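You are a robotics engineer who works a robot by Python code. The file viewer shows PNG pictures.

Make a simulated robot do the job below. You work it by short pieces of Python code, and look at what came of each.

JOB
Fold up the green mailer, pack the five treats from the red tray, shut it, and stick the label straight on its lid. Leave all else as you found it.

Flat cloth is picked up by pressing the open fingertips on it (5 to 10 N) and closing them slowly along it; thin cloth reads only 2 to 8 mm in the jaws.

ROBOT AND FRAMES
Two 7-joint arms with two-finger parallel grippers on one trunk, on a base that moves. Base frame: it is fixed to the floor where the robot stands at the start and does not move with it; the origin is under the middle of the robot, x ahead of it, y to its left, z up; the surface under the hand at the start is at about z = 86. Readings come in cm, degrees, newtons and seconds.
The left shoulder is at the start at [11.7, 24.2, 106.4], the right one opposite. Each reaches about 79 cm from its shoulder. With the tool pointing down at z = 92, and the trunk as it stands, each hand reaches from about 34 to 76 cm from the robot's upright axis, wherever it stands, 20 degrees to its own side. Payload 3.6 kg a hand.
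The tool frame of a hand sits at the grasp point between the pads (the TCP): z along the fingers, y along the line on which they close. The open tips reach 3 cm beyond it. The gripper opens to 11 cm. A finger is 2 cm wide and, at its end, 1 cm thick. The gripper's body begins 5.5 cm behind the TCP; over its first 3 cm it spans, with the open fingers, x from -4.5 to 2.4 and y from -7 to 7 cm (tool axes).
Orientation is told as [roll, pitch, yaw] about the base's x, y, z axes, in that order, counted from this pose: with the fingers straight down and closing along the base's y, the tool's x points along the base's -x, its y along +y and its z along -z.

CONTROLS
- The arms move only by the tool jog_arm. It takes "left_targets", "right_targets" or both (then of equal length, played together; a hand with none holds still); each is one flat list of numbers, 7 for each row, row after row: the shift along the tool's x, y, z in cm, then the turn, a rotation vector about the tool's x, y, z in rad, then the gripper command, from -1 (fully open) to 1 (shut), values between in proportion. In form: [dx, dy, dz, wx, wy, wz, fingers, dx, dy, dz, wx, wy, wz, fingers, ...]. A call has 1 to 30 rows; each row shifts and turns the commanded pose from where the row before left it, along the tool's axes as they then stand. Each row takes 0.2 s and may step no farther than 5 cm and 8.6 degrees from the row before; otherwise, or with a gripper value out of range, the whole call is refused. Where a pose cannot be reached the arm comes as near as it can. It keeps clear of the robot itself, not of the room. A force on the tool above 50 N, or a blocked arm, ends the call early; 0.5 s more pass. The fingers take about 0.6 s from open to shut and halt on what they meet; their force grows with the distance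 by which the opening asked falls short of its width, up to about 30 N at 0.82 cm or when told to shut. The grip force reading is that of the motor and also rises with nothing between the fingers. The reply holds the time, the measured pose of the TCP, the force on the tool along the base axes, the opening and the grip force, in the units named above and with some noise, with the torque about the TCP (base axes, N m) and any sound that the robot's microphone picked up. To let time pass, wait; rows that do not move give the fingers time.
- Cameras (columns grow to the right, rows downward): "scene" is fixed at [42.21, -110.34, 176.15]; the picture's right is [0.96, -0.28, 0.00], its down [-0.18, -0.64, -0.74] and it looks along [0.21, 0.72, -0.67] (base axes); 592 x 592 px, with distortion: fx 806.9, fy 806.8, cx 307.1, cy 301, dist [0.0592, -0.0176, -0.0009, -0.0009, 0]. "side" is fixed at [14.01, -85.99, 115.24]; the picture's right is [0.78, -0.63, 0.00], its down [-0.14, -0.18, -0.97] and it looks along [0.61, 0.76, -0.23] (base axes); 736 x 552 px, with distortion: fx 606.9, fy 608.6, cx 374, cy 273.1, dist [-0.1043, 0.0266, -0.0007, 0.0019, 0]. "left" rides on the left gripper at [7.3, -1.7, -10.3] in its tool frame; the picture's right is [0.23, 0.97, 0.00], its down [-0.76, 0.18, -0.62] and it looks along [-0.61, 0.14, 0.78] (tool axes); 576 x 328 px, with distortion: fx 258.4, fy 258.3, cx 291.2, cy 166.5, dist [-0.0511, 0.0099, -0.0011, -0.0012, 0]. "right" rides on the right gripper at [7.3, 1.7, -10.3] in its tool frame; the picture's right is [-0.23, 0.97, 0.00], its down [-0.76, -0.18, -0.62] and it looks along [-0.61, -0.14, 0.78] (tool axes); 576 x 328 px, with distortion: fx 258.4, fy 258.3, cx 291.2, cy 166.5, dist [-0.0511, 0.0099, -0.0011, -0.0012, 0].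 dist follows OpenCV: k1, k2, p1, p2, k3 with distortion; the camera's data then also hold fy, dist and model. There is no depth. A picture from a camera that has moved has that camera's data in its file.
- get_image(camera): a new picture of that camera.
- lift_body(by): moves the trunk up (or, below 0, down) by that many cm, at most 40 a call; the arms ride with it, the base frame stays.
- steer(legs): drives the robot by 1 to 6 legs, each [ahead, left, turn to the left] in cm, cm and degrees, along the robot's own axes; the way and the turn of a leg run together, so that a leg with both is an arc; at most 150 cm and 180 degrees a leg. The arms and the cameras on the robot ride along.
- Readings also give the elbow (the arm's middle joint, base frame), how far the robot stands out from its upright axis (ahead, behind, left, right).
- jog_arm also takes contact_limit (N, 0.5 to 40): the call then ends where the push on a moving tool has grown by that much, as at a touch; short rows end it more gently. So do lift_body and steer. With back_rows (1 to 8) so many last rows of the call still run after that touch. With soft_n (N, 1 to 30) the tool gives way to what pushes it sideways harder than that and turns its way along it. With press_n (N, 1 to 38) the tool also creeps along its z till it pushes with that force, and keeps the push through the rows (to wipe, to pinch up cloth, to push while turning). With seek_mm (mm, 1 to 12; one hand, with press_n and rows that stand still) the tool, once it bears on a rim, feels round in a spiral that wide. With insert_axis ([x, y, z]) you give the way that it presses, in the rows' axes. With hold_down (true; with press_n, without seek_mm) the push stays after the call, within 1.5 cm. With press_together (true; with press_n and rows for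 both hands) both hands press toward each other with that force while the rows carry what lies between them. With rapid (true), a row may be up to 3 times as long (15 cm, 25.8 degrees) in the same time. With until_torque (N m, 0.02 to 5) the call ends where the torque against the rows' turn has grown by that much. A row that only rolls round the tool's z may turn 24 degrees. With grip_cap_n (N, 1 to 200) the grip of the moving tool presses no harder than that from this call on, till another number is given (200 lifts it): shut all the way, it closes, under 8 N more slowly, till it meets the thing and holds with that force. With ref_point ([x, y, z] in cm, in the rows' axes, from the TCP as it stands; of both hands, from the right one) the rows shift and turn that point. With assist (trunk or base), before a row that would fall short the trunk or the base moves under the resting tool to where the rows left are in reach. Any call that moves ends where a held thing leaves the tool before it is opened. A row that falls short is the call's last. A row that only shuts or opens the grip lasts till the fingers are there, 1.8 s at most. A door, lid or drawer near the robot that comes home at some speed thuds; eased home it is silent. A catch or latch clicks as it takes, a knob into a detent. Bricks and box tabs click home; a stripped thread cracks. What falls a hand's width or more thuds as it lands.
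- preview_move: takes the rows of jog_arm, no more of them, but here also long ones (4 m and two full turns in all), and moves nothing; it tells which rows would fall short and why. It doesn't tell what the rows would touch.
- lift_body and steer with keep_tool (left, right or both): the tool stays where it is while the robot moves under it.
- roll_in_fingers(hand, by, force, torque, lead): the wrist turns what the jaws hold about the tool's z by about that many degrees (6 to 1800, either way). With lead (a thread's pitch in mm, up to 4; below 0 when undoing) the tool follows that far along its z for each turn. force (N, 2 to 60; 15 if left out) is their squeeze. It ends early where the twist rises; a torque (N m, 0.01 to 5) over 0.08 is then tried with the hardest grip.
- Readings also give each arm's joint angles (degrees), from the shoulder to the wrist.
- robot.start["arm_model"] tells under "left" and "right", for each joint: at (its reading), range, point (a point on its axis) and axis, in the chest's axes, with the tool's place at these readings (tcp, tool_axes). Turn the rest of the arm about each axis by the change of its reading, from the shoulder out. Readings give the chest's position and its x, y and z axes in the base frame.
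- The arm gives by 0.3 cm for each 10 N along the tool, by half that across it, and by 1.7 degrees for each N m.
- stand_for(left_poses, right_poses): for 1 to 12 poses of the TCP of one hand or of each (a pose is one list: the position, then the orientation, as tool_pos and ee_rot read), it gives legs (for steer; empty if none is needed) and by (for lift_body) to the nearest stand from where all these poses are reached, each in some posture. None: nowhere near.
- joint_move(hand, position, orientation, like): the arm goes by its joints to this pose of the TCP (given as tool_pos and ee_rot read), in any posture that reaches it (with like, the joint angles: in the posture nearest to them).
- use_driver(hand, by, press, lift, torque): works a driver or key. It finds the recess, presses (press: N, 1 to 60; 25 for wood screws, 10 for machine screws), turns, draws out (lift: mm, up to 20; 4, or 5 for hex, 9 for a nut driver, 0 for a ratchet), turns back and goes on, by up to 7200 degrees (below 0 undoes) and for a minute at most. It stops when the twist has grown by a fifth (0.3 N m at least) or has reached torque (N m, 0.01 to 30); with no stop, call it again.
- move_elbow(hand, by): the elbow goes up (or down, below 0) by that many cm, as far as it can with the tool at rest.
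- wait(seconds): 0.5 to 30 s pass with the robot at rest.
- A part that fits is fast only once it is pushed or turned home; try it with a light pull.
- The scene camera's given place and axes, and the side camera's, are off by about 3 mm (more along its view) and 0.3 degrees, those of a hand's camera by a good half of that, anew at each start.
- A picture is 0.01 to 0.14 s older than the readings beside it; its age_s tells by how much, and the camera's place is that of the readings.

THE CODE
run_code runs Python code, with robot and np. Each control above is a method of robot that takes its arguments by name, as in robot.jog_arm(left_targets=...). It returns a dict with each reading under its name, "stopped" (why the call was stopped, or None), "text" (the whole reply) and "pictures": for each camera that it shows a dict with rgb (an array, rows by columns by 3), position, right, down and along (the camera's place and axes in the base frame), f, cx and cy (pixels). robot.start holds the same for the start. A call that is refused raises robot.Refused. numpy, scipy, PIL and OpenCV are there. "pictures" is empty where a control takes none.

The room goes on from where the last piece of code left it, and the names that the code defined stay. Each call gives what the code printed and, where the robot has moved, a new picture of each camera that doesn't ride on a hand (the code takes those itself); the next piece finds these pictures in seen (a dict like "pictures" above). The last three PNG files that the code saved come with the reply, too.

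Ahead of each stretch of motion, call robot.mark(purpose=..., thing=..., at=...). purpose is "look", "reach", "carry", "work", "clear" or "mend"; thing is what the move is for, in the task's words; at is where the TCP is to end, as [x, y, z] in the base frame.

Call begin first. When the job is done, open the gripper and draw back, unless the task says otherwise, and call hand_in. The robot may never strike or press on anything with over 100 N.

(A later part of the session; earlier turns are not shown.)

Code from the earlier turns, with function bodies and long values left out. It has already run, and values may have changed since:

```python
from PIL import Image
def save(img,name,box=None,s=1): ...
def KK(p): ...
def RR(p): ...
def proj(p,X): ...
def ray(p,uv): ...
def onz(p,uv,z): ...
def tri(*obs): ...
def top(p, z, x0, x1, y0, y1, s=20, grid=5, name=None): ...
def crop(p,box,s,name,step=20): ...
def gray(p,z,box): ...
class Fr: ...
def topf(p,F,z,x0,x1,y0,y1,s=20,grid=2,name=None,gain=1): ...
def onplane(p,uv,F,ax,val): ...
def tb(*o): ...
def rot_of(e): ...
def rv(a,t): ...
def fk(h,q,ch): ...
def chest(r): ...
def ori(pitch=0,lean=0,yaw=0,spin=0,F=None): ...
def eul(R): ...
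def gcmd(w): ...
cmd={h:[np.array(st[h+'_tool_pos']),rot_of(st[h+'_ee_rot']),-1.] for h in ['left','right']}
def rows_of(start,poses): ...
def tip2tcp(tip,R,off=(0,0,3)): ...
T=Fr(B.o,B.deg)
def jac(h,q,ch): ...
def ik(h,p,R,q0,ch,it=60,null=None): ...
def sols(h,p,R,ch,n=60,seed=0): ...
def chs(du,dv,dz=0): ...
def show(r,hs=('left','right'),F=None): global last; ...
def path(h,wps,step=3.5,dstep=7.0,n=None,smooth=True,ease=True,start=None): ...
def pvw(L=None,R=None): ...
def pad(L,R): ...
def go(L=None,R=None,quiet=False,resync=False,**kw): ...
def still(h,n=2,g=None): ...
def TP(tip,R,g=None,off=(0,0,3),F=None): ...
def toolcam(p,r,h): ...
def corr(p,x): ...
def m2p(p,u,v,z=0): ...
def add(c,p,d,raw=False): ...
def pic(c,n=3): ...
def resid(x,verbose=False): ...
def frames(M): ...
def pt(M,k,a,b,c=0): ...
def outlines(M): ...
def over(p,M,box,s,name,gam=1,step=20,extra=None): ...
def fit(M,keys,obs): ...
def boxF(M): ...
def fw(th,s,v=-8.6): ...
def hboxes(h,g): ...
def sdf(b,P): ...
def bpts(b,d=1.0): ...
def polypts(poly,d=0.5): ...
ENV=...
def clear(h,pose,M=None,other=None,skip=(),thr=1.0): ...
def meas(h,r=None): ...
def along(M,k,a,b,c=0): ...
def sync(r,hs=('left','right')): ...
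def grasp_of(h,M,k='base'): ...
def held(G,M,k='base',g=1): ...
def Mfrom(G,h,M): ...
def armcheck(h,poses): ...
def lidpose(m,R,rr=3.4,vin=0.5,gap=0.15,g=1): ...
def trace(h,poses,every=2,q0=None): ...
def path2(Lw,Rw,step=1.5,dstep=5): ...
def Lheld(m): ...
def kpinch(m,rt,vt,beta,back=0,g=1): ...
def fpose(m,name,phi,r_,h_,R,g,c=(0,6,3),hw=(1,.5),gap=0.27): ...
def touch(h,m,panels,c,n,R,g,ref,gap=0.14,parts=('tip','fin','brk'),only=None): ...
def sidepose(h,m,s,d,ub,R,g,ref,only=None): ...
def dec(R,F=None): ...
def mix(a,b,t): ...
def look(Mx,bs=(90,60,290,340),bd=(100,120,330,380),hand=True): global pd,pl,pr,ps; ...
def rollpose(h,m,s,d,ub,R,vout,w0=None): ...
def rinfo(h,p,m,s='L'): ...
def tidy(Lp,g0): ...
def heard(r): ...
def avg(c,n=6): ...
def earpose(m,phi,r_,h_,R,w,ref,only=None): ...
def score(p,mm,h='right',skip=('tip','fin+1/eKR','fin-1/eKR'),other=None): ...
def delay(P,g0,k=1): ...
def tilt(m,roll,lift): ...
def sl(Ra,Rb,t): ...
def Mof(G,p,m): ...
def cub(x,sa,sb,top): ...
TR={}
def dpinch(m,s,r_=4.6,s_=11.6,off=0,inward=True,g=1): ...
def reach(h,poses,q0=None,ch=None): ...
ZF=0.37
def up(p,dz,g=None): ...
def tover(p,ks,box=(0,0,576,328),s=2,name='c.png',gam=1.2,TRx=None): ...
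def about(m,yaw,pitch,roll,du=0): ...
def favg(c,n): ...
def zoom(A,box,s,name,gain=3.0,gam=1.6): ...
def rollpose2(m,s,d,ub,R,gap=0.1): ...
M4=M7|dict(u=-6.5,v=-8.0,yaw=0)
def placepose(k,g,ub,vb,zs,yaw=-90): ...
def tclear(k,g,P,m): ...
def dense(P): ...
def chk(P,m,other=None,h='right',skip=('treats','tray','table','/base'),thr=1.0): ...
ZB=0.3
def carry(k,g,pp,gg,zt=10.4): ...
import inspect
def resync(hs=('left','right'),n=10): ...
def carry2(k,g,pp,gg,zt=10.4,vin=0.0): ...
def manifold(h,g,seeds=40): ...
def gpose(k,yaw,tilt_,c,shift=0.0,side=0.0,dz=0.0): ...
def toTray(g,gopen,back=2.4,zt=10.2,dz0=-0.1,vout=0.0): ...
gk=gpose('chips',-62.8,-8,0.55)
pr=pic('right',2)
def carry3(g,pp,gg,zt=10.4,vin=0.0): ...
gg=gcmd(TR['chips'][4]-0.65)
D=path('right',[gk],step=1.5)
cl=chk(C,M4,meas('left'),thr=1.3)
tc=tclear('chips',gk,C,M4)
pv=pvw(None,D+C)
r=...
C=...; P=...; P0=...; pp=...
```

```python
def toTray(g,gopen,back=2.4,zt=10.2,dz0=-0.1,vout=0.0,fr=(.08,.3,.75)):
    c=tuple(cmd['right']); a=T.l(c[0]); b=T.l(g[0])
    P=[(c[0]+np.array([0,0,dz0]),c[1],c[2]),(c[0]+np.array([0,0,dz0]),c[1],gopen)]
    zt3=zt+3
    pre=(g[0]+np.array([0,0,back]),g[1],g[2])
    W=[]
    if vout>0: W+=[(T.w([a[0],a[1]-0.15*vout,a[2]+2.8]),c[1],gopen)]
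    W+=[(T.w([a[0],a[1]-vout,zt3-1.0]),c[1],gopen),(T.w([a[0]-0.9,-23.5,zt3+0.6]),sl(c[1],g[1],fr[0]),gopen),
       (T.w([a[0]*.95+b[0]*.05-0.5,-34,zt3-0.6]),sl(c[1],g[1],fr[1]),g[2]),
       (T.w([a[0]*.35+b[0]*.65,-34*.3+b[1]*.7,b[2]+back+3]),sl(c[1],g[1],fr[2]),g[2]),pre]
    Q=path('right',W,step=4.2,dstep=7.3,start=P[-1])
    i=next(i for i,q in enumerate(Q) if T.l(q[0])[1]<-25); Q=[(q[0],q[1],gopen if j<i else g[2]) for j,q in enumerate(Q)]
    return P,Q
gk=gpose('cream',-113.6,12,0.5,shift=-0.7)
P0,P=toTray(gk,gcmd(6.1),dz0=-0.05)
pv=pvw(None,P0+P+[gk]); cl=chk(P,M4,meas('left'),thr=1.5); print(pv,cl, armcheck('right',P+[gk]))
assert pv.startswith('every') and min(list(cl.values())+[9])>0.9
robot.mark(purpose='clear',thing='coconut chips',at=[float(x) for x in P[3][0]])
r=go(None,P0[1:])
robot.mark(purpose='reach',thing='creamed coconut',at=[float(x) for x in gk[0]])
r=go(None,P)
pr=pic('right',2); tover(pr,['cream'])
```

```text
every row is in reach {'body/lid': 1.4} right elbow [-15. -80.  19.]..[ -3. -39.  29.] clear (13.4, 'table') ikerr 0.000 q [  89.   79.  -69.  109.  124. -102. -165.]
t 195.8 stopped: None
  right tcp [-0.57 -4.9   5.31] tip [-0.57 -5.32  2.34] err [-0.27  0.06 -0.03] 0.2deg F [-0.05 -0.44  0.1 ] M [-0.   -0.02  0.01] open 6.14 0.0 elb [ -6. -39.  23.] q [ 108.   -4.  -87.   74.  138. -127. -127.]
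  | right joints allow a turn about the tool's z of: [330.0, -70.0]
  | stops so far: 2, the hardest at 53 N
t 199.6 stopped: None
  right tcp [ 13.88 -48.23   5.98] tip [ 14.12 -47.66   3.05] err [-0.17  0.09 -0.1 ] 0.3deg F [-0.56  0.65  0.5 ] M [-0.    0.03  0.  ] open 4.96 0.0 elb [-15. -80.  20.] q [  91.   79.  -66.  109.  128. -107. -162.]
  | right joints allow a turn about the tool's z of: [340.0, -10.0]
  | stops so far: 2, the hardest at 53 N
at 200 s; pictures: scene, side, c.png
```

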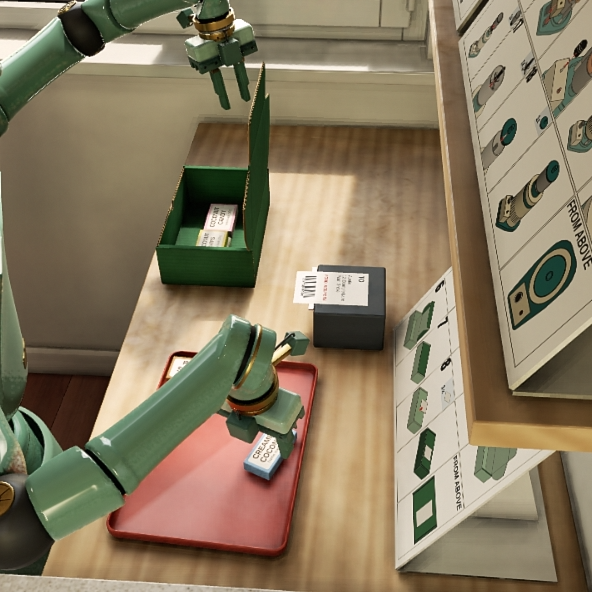

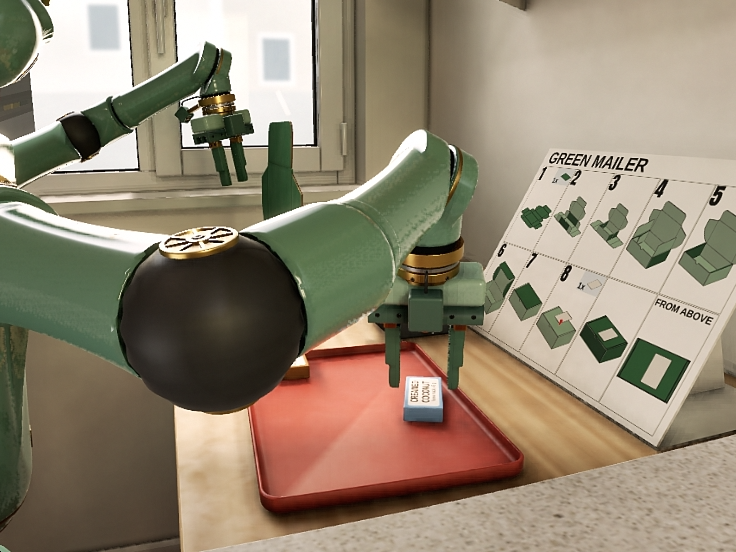

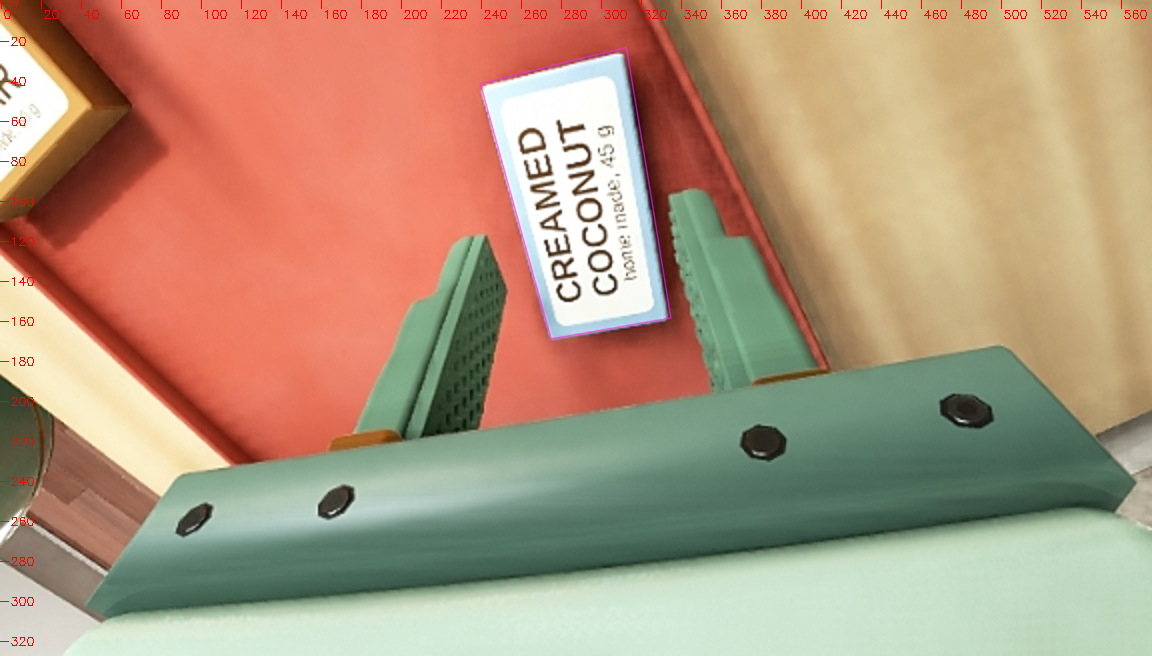

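```python
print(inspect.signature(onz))
rim=[T.l(onz(pr,uv,86+1.7)) for uv in ((322,0),(366,95),(408,183))]; print(np.round(rim,2))
fc=[T.l(gk[0]+gk[1]@np.array([sx,sy*3.55,2.2])) for sx in(-1,1) for sy in (-1,1)]; print(np.round(fc,2))
gap=min(np.interp(f[1],[x[1] for x in rim][::-1],[x[0] for x in rim][::-1])-f[0] for f in fc); print('gap',gap)
gg=gcmd(TR['cream'][4]-0.7)
pp=placepose('cream',gk,-0.3,4.9,ZB+1.74+0.08); C=carry3(gk,pp,gg,vin=4.5)
D=path('right',[gk],step=1.5)
cl=chk(C,M4,meas('left'),thr=1.3); tc=tclear('cream',gk,C,M4); pv=pvw(None,D+C); print(cl,tc,pv,armcheck('right',D+C))
assert pv.startswith('every') and min(list(cl.values())+[9])>0.7 and tc>1.0 and gap>0.3
robot.mark(purpose='reach',thing='creamed coconut',at=[float(x) for x in gk[0]])
r=go(None,D+[gk,(gk[0],gk[1],gg)])
if abs(r['right_opening']-TR['cream'][4])<0.4 and r['right_grip_force']>10:
    robot.mark(purpose='carry',thing='creamed coconut',at=[float(x) for x in pp[0]])
    r=go(None,C)
look(M4,bs=(110,50,310,330),bd=(140,100,370,380))
```

```text
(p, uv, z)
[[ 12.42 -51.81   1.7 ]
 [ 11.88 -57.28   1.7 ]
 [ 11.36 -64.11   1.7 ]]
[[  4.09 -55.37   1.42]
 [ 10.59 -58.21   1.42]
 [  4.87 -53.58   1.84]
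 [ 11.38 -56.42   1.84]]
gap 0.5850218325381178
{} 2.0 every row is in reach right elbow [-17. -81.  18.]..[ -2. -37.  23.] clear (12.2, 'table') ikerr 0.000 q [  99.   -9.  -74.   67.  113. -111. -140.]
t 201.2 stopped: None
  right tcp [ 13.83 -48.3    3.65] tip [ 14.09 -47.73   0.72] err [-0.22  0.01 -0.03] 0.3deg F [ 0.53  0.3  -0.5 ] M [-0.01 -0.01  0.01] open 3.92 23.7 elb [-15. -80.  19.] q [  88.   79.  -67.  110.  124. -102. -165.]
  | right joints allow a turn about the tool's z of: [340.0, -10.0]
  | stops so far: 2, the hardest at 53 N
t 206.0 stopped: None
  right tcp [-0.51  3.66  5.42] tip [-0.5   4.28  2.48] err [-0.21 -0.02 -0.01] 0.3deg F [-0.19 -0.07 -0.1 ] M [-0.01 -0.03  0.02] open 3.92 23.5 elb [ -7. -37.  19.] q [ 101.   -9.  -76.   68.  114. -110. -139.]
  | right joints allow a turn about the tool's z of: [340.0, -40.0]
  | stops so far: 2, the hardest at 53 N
at 206 s; pictures: scene, side, a.png, c.png
```

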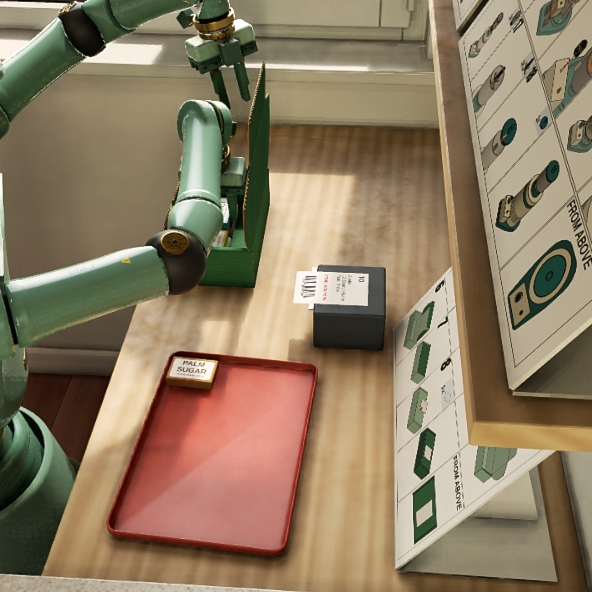

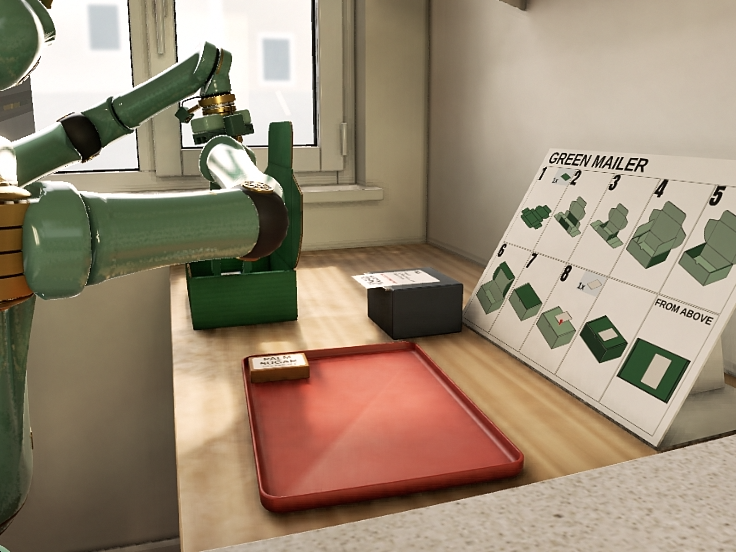

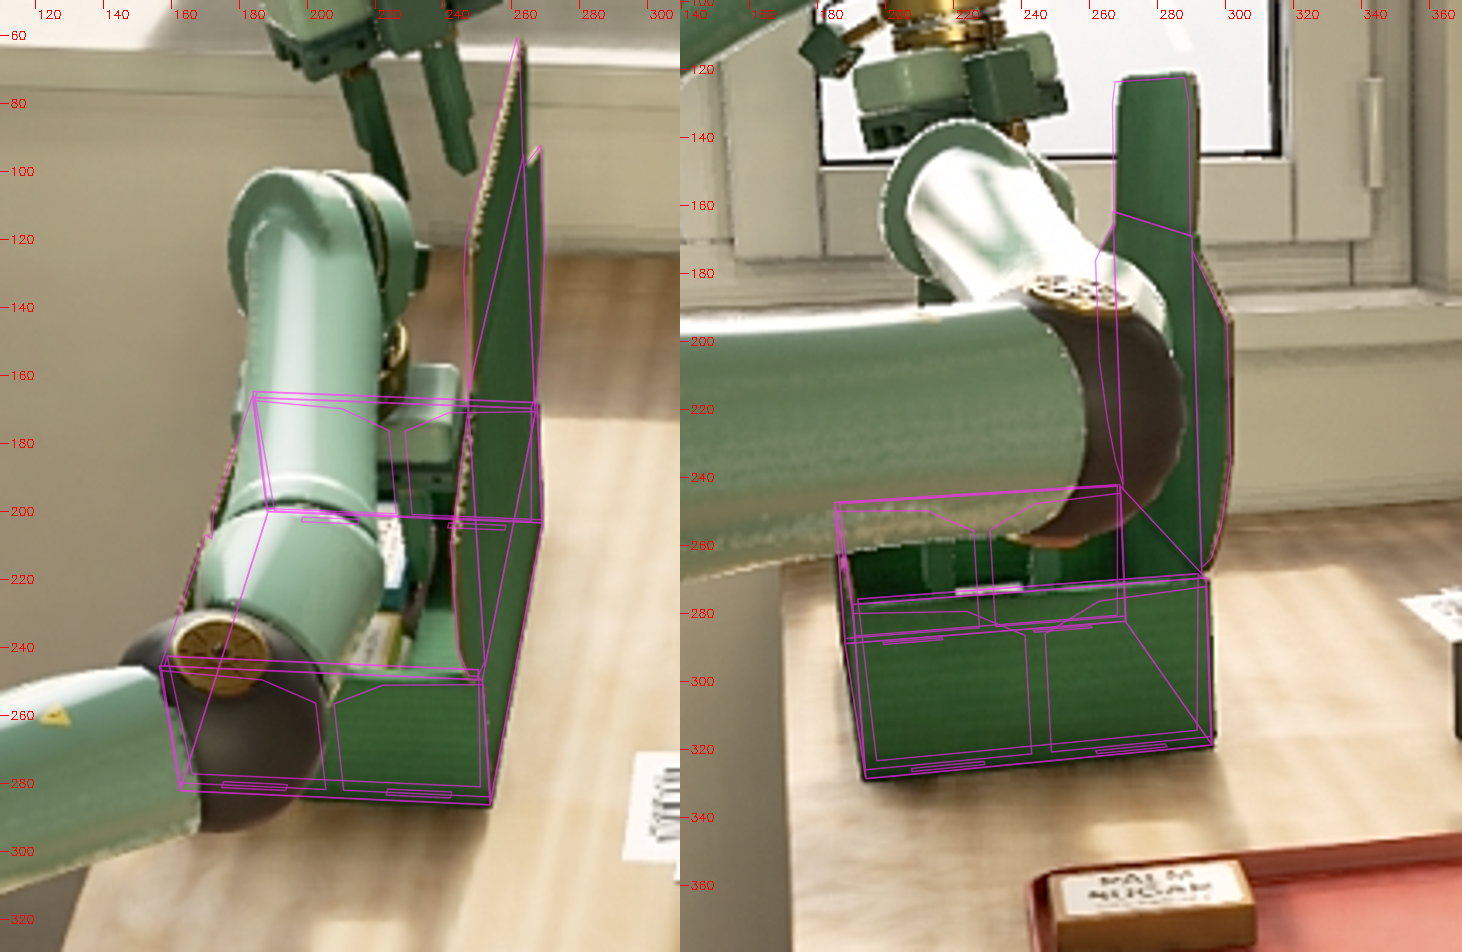

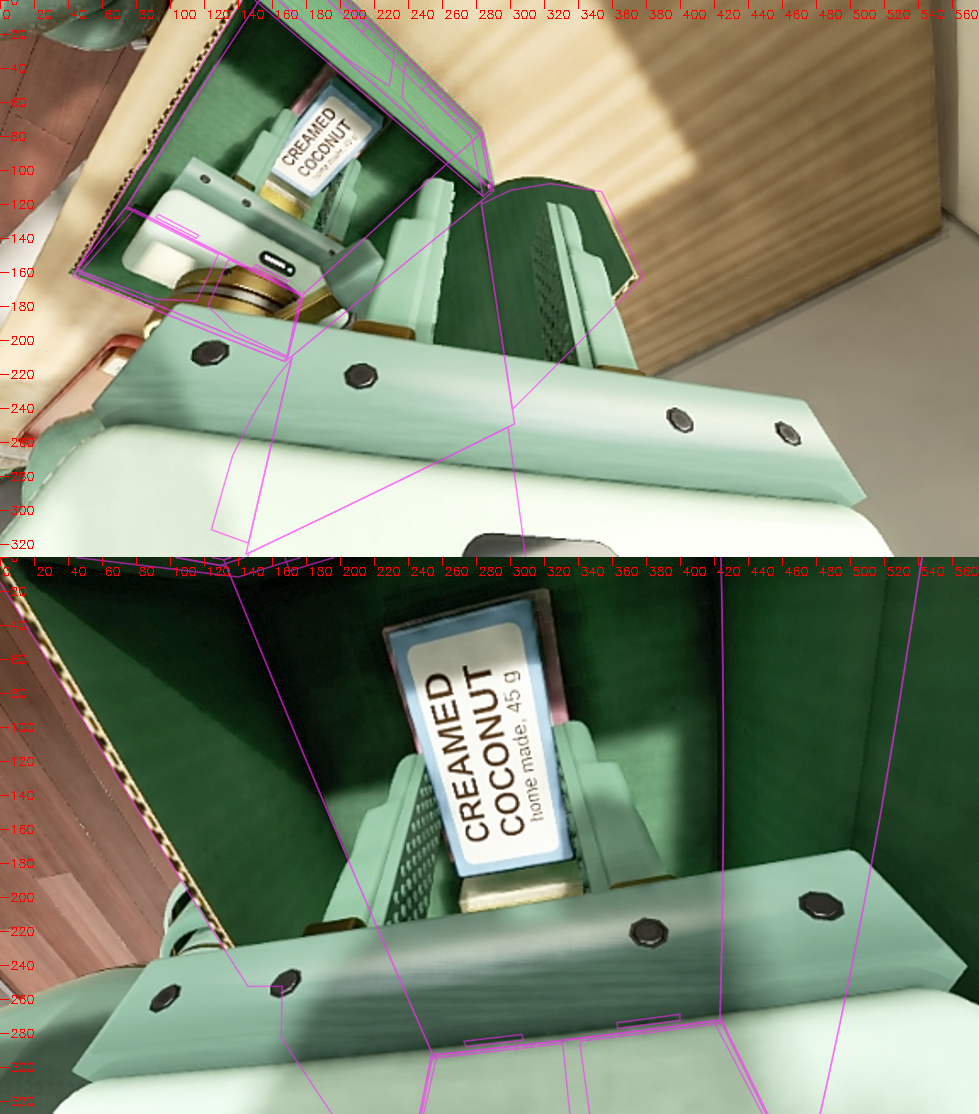

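```python
gk=gpose('palm',-184.2,0,0.45,side=-0.25,dz=0.15)
print(T.l(gk[0]+3*gk[1][:,2]),5.5*(1-gk[2]))
c=tuple(cmd['right']); a=T.l(c[0]); b=T.l(gk[0]); gopen=gk[2]
P0=[(c[0]+np.array([0,0,-0.06]),c[1],gopen)]
for du,f1,f2 in ((-1.2,.06,.3),(-2,.1,.36),(-2.5,.15,.45)):
    W=[(T.w([a[0],a[1]-0.7,a[2]+2.6]),c[1],gopen),(T.w([a[0]-.2,a[1]-4.5,12.2]),c[1],gopen),(T.w([a[0]+du*.8,-22.5,13.8]),sl(c[1],gk[1],f1),gopen),
       (T.w([a[0]+du,-33.5,12.5]),sl(c[1],gk[1],f2),gopen),(T.w([b[0]+du*.5,b[1]+0.8,b[2]+5.5]),sl(c[1],gk[1],.78),gopen),up(gk,2.0)]
    P=path('right',W,step=4.2,dstep=7.6,start=P0[-1])
    print(len(P),pvw(None,P0+P+[gk]),chk(P,M4,meas('left'),thr=1.5),armcheck('right',P+[gk]))
```

```text
[ -5.44 -41.84   0.79] 5.3480213609499385
20 every row is in reach {'body/lid': 1.4, 'cam/o.tip-1': 2.4} right elbow [ -7. -71.  20.]..[ -2. -37.  26.] clear (13.8, 'table') ikerr 0.000 q [ 116.   57.  -97.  131.  129. -106.  -49.]
19 every row is in reach {'body/lid': 1.4, 'cam/o.tip-1': 2.4} right elbow [ -7. -71.  20.]..[ -2. -37.  26.] clear (13.8, 'table') ikerr 0.000 q [ 117.   57.  -97.  131.  129. -106.  -49.]
19 every row is in reach {'body/lid': 1.4, 'cam/o.tip-1': 2.4} right elbow [ -7. -71.  20.]..[ -2. -37.  27.] clear (13.7, 'table') ikerr 0.000 q [ 117.   57.  -98.  131.  129. -105.  -49.]
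at 206 s; pictures: scene, side
```

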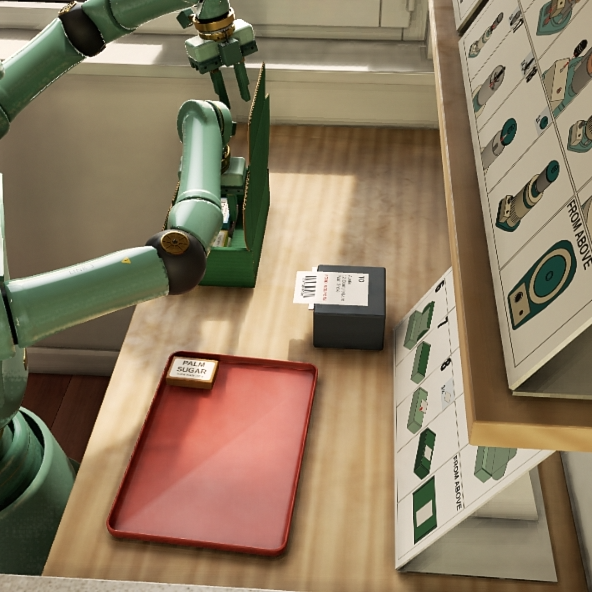

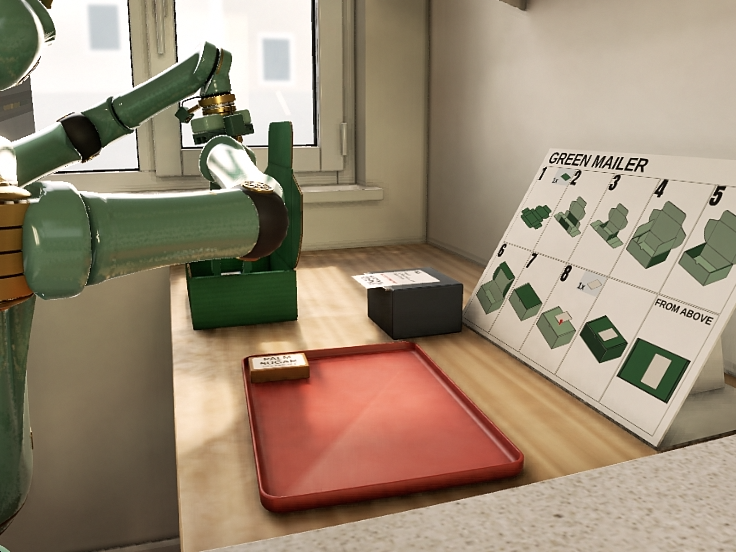

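```python
robot.mark(purpose='clear',thing='creamed coconut',at=[float(x) for x in P[3][0]])
r=go(None,P0)
robot.mark(purpose='reach',thing='palm sugar',at=[float(x) for x in gk[0]])
r=go(None,P)
pr=pic('right',4); tover(pr,['palm'],box=(170,0,430,220),s=4.5)
```

```text
t 206.6 stopped: None
  right tcp [-0.48  3.76  5.21] tip [-0.47  4.38  2.27] err [-0.18  0.07 -0.16] 0.3deg F [-0.64  0.3   0.8 ] M [-0.02 -0.02 -0.01] open 5.38 0.1 elb [ -8. -37.  19.] q [ 101.   -9.  -76.   68.  114. -110. -139.]
  | right joints allow a turn about the tool's z of: [340.0, -40.0]
  | stops so far: 2, the hardest at 53 N
t 210.8 stopped: None
  right tcp [  1.1  -33.85   5.63] tip [  1.1  -33.87   2.63] err [ 0.03 -0.01 -0.06] 0.3deg F [-0.36  0.4   0.3 ] M [-0.02  0.02  0.03] open 5.38 0.0 elb [ -7. -71.  25.] q [ 121.   56.  -98.  130.  134. -107.  -48.]
  | right joints allow a turn about the tool's z of: [240.0, -160.0]
  | stops so far: 2, the hardest at 53 N
at 211 s; pictures: scene, side, c.png
```

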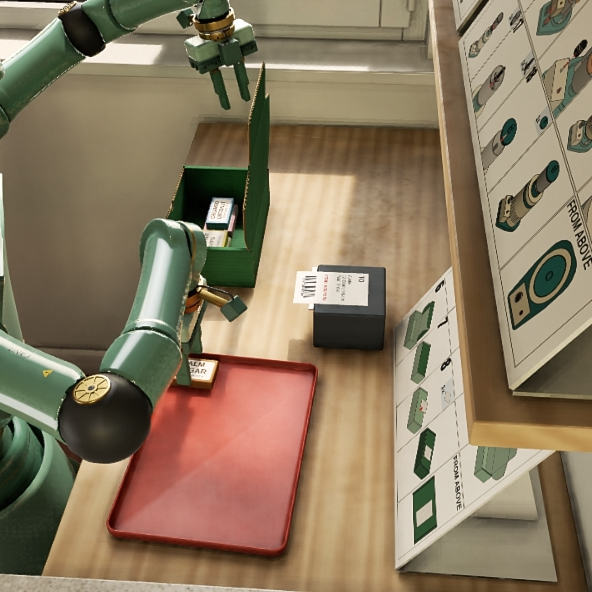

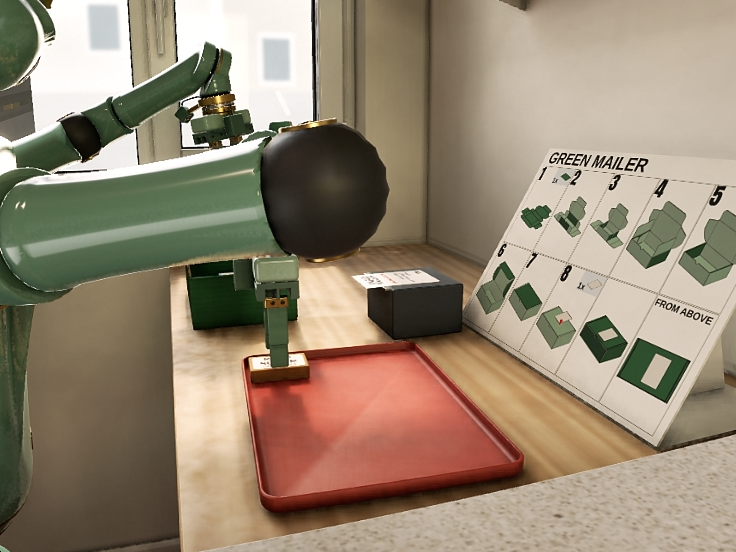

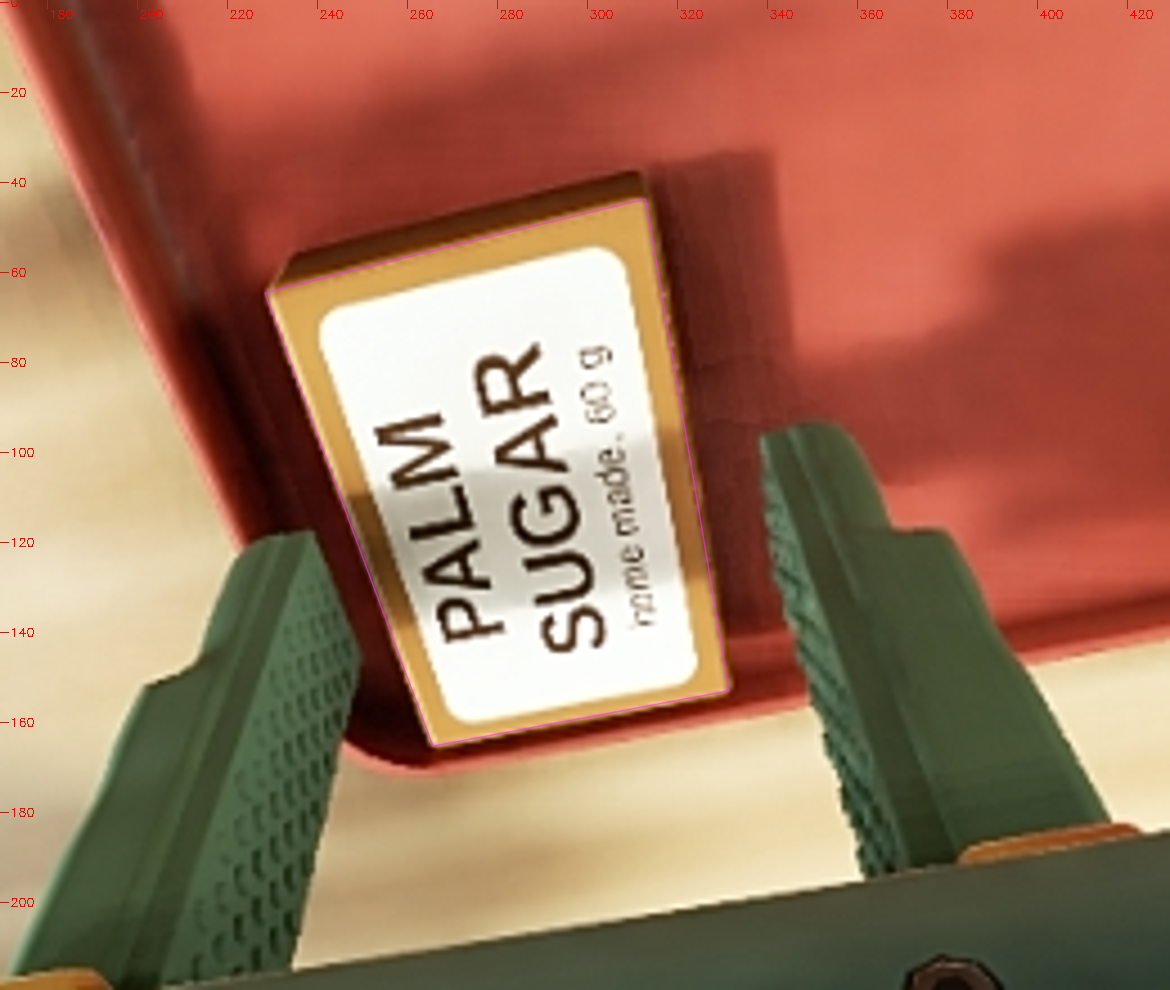

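```python
x=TR['palm']; a=np.radians(x[2]); e=np.array([np.cos(a),np.sin(a)]); n=np.array([-e[1],e[0]])
def en(P): l=T.l(P)[:2]-x[:2]; return np.round([l@e,l@n],2)
for z in (1.6,1.8,2.0): print(z,'outer',[en(onz(pr,uv,86+z)) for uv in ((170,3),(195,62),(221,120))],'inner',[en(onz(pr,uv,86+z)) for uv in ((174,3),(199,62),(224,116))])
print('floor edge',[en(onz(pr,uv,86+0.4)) for uv in ((186,0),(200,35),(214,70))])
print('palm half',x[4]/2)
m=meas('right'); tz=T.l(m[0]+3*m[1][:,2])[2]
print('tips',[en(onz(pr,uv,86+tz)) for uv in ((238,117.5),(249.5,146),(225,121),(338.5,96.5),(352,93))],tz, 'centre',en(m[0]+3*m[1][:,2]))
crop(pr,(160,40,290,190),7,'c.png') if False else None
im=np.clip((pr['rgb'][40:190,170:300].astype(float)/255)**0.6*255,0,255).astype(np.uint8); Image.fromarray(im).resize((910,1050),Image.BICUBIC).save('c.png')
```

```text
1.6 outer [array([6.65, 3.98]), array([3.85, 4.01]), array([0.29, 3.99])] inner [array([6.61, 3.79]), array([3.8 , 3.81]), array([0.51, 3.71])]
1.8 outer [array([6.65, 3.89]), array([3.89, 3.93]), array([0.38, 3.91])] inner [array([6.61, 3.71]), array([3.84, 3.73]), array([0.59, 3.63])]
2.0 outer [array([6.65, 3.81]), array([3.93, 3.85]), array([0.47, 3.83])] inner [array([6.61, 3.63]), array([3.88, 3.65]), array([0.68, 3.55])]
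floor edge [array([6.58, 3.61]), array([4.88, 3.62]), array([2.92, 3.63])]
palm half 2.224010680474969
tips [array([0.73, 2.54]), array([-1.23,  2.53]), array([0.69, 3.33]), array([ 0.69, -3.06]), array([ 0.73, -3.78])] 2.7300456924552203 centre [ 0.04 -0.27]
at 211 s; pictures: c.png
```

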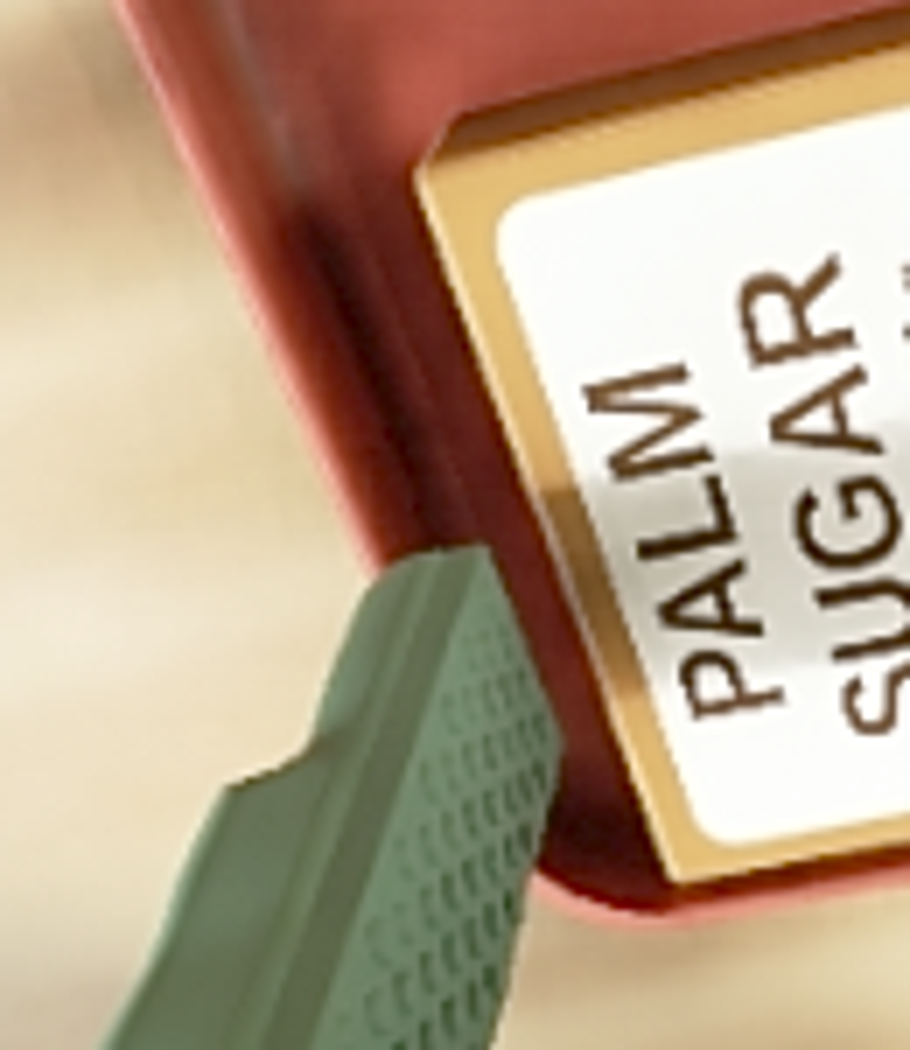

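```python
gg=gcmd(TR['palm'][4]-0.7)
gc=gpose('palm',-184.2,0,0.45,side=-0.12,dz=0.2); gd=up(gk,0.05)
pp=placepose('palm',gc,-0.35,-5.2,ZB+1.71+1.72+0.05)
a=T.l(gc[0]); b=T.l(pp[0]); top=a[2]+10.0
W=[up(gc,2.2,gg),(T.w([a[0]-1.4,a[1]+1.0,a[2]+6]),sl(gc[1],pp[1],.25),gg),(T.w([b[0]-2.2,-33.5,top-1]),sl(gc[1],pp[1],.58),gg),(T.w([b[0]-1.8,-23,top]),sl(gc[1],pp[1],.88),gg),(T.w([b[0]-0.2,b[1]-0.4,top-0.5]),pp[1],gg)]
C=path('right',W,step=4.0,dstep=7.6,start=(gc[0],gc[1],gg)); C+=path('right',[(pp[0],pp[1],gg)],step=2.0,start=C[-1])
D=path('right',[gd],step=1.0)
cl=chk(C,M4,meas('left'),thr=1.5); tc=tclear('palm',gc,C,M4); pv=pvw(None,D+C); print(len(C),cl,tc,pv,armcheck('right',D+C))
assert pv.startswith('every') and min(list(cl.values())+[9])>0.8 and tc>1.0
robot.mark(purpose='reach',thing='palm sugar',at=[float(x) for x in gc[0]])
r=go(None,D,contact_limit=4)
if not r['stopped']:
    r=go(None,[(gc[0],gc[1],gg),(gc[0],gc[1],gg)])
    if abs(r['right_opening']-TR['palm'][4])<0.4 and r['right_grip_force']>10:
        robot.mark(purpose='carry',thing='palm sugar',at=[float(x) for x in pp[0]])
        r=go(None,C)
look(M4,bs=(110,50,310,330),bd=(140,100,370,380))
```

```text
20 {'body/lid': 1.4} 1.9 every row is in reach right elbow [ -7. -71.  21.]..[ -3. -42.  28.] clear (14.5, 'table') ikerr 0.000 q [ 105.    1.  -78.   82.  132. -127. -125.]
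t 212.0 stopped: None
  right tcp [  0.99 -33.88   3.72] tip [  1.   -33.88   0.72] err [-0.07 -0.03 -0.02] 0.2deg F [ 0.28  0.1  -0.3 ] M [-0.01  0.01  0.01] open 5.38 0.0 elb [ -7. -71.  24.] q [ 118.   56.  -99.  131.  129. -105.  -49.]
  | right joints allow a turn about the tool's z of: [240.0, -160.0]
  | stops so far: 2, the hardest at 53 N
t 212.6 stopped: None
  right tcp [  1.06 -33.68   3.71] tip [  1.06 -33.68   0.71] err [-0.02  0.03 -0.03] 0.1deg F [1.47 0.65 2.8 ] M [0.01 0.   0.01] open 4.51 24.4 elb [ -6. -71.  24.] q [ 118.   56.  -99.  131.  129. -105.  -49.]
  | right joints allow a turn about the tool's z of: [240.0, -160.0]
  | stops so far: 2, the hardest at 53 N
t 215.5 stopped: stopped in row 13 (right hand): the held thing left the tool; the commanded pose is now the measured one
  right tcp [ -2.82 -20.71  13.41] tip [ -2.83 -20.72  10.41] err [ -2.59 -15.51   6.26] 25.0deg F [-0.64  0.3   0.3 ] M [ 0.   -0.01 -0.03] open 3.72 0.1 elb [ -3. -57.  28.] q [ 121.   29.  -84.  115.  149. -119.  -96.]
  | right joints allow a turn about the tool's z of: [320.0, -100.0]
  | stops so far: 2, the hardest at 53 N
  | stopped in row 13 (right hand): the held thing left the tool; the commanded pose is now the measured one
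at 215 s; pictures: scene, side, a.png, c.png
```

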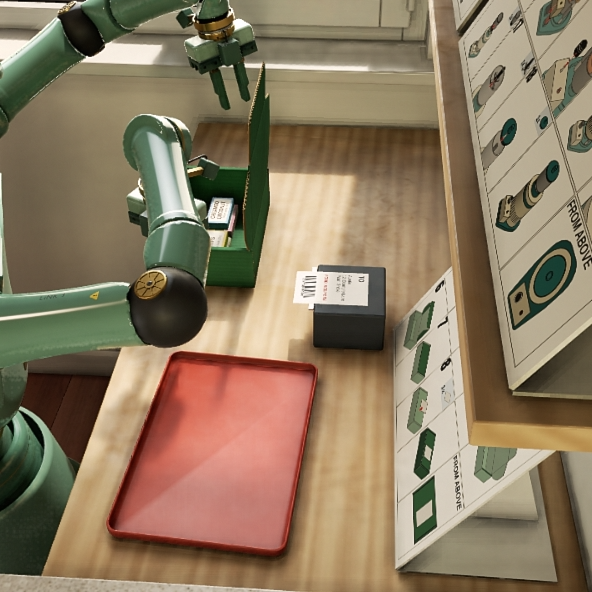

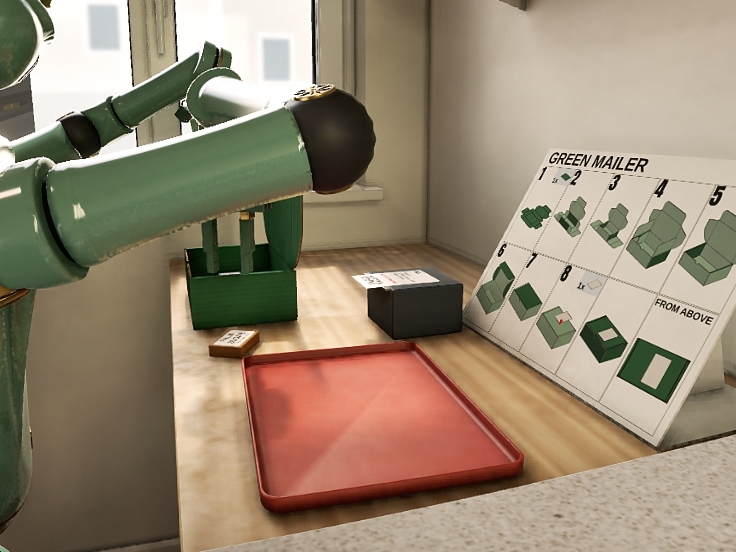

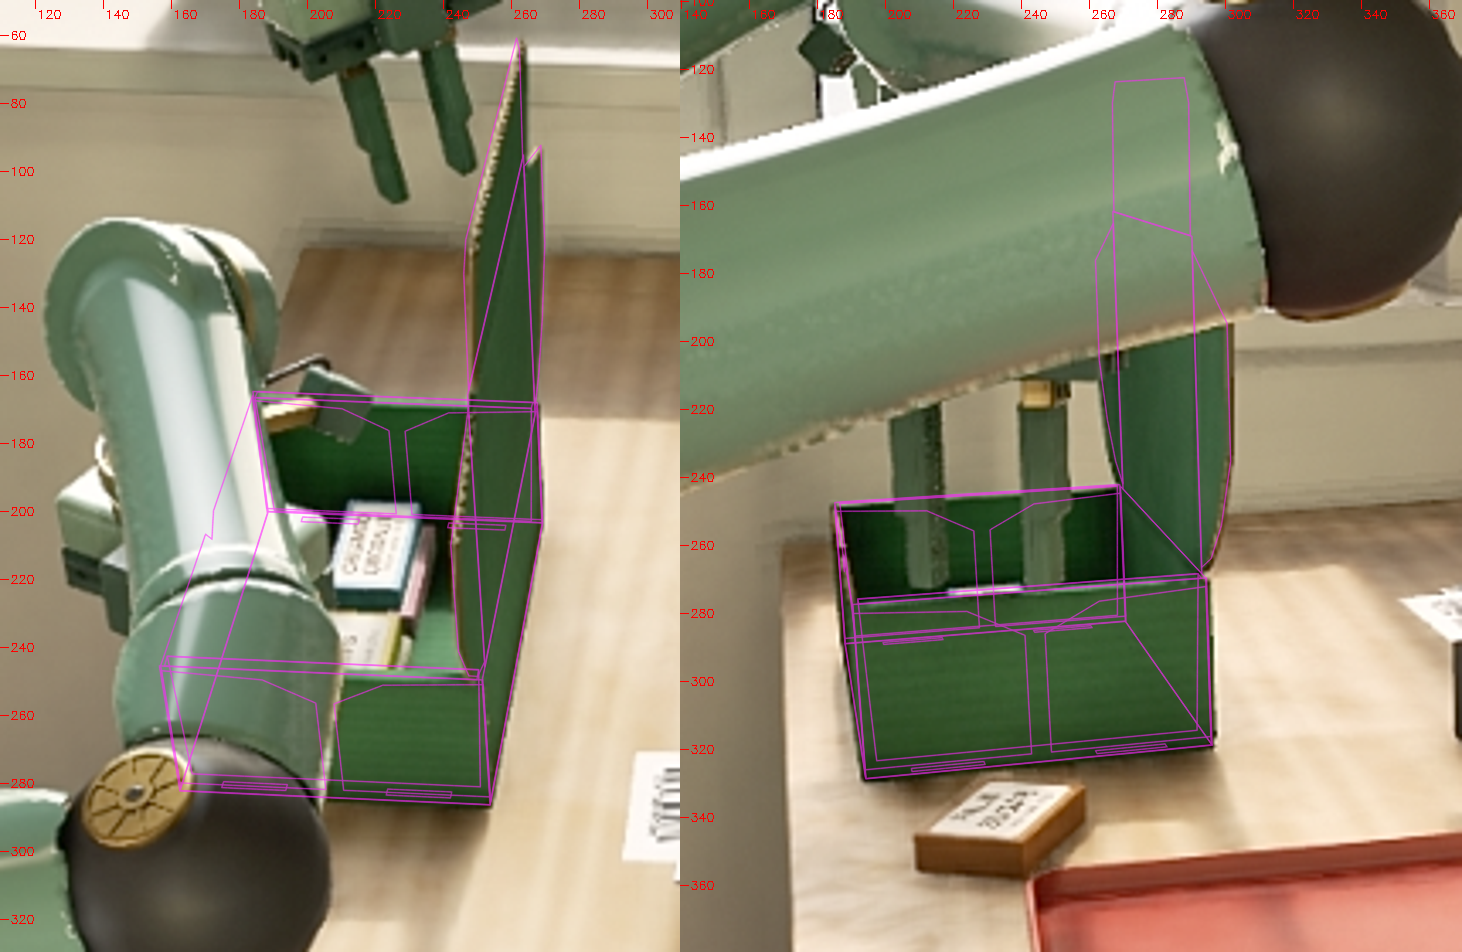

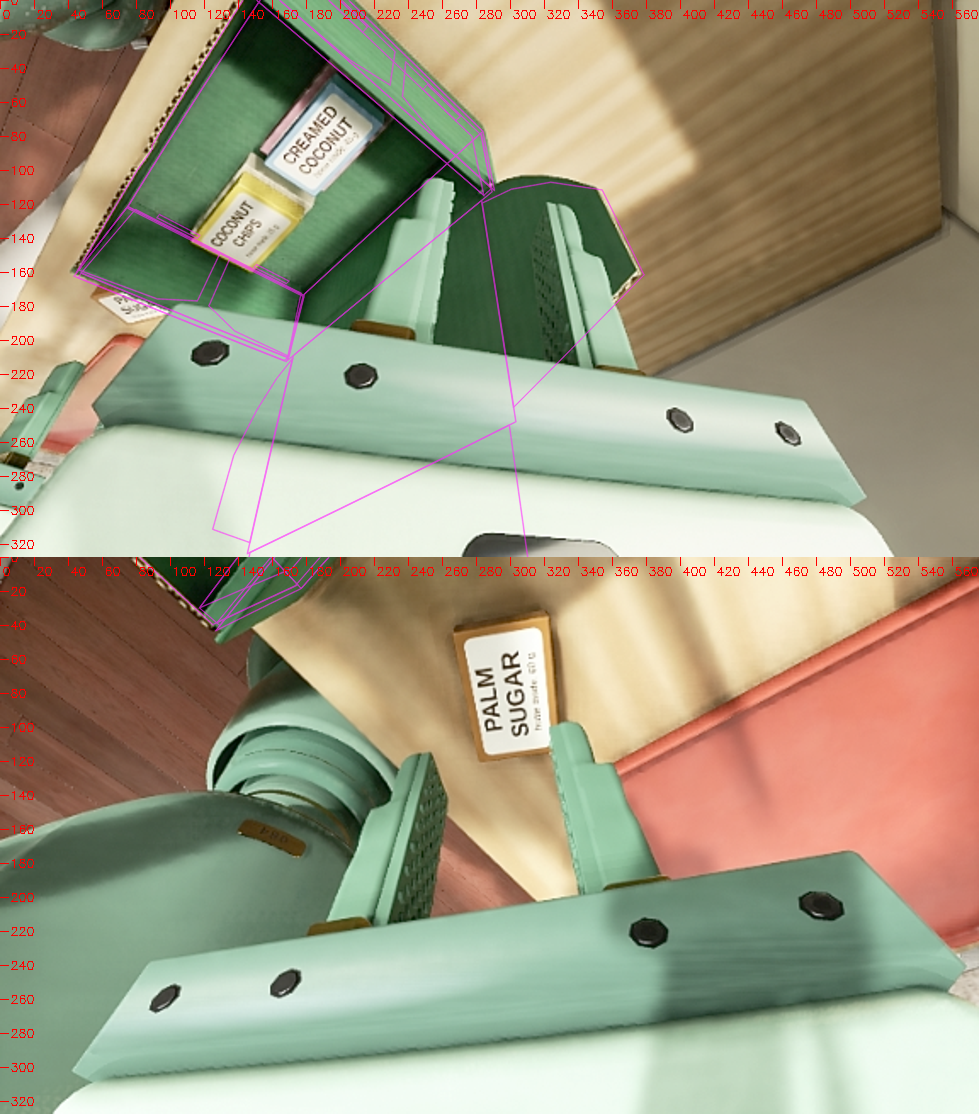

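```python
cmd['right'][2]=gg
pr=pic('right',4); pd=pic('side',3)
def zm(p,box,s):
    return over(p,None,box,s,None,1.1)
A=zm(pr,(240,15,360,135),7); Bm=zm(pd,(195,315,275,375),10)
Hh=max(A.shape[0],Bm.shape[0]); im=np.zeros((Hh,A.shape[1]+Bm.shape[1],3),np.uint8); im[:A.shape[0],:A.shape[1]]=A; im[:Bm.shape[0],A.shape[1]:]=Bm; Image.fromarray(im).save('c.png')
```

```text
at 215 s; pictures: c.png
```

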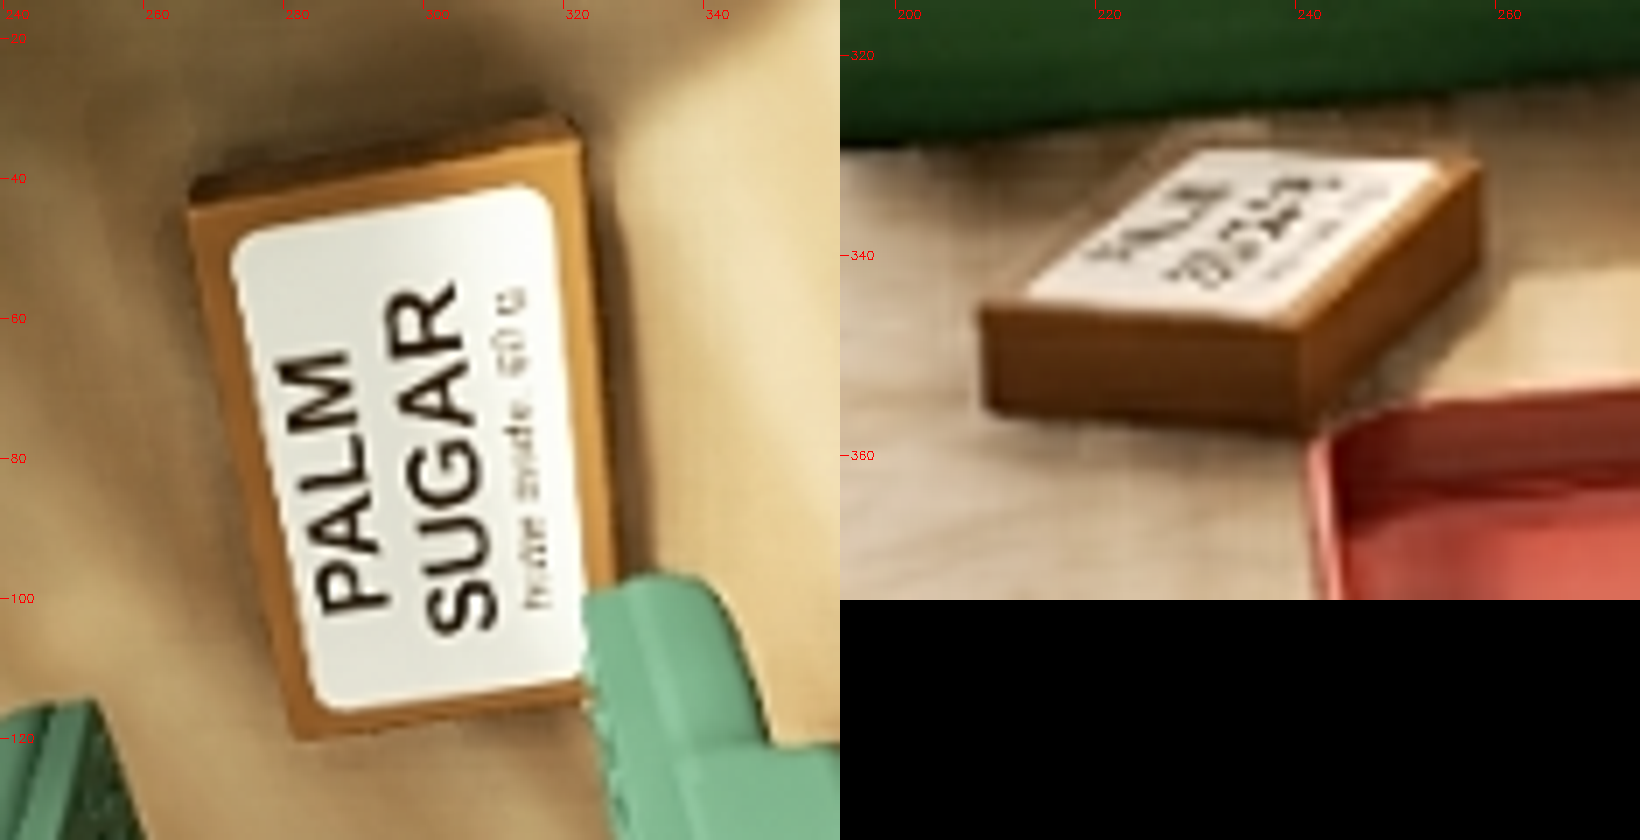

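```python
cs=np.array([T.l(onz(pr,uv,86+1.6)) for uv in ((266.5,44.5),(322.3,34.8),(282,120.6))]); print(cs.round(2))
e=cs[0]-cs[2]; w=cs[1]-cs[0]; print(np.linalg.norm(e),np.linalg.norm(w),np.degrees(np.arctan2(e[1],e[0])),np.degrees(np.arctan2(w[1],w[0]))+90)
print([T.l(onz(pd,uv,86+1.6)).round(2) for uv in ((208.5,345.3),(240.5,347.3),(258.5,331))])
cen=(cs[1]+cs[2])/2; ang=np.degrees(np.arctan2(e[1],e[0]))
TR['palm0']=TR['palm'].copy()
TR['palm']=np.array([cen[0],cen[1],ang,6.8,4.45,0.05,1.6]); print(TR['palm'])
tover(pr,['palm'],box=(200,0,400,160),s=5)
```

```text
[[ -9.75 -26.1    1.6 ]
 [ -5.87 -28.22   1.6 ]
 [-13.09 -32.1    1.6 ]]
6.872597859739152 4.418612030891363 60.89046769064039 61.27226683568766
[array([-12.94, -32.41,   1.6 ]), array([ -8.96, -34.48,   1.6 ]), array([ -5.73, -28.62,   1.6 ])]
[ -9.48 -30.16  60.89   6.8    4.45   0.05   1.6 ]
at 215 s; pictures: c.png
```

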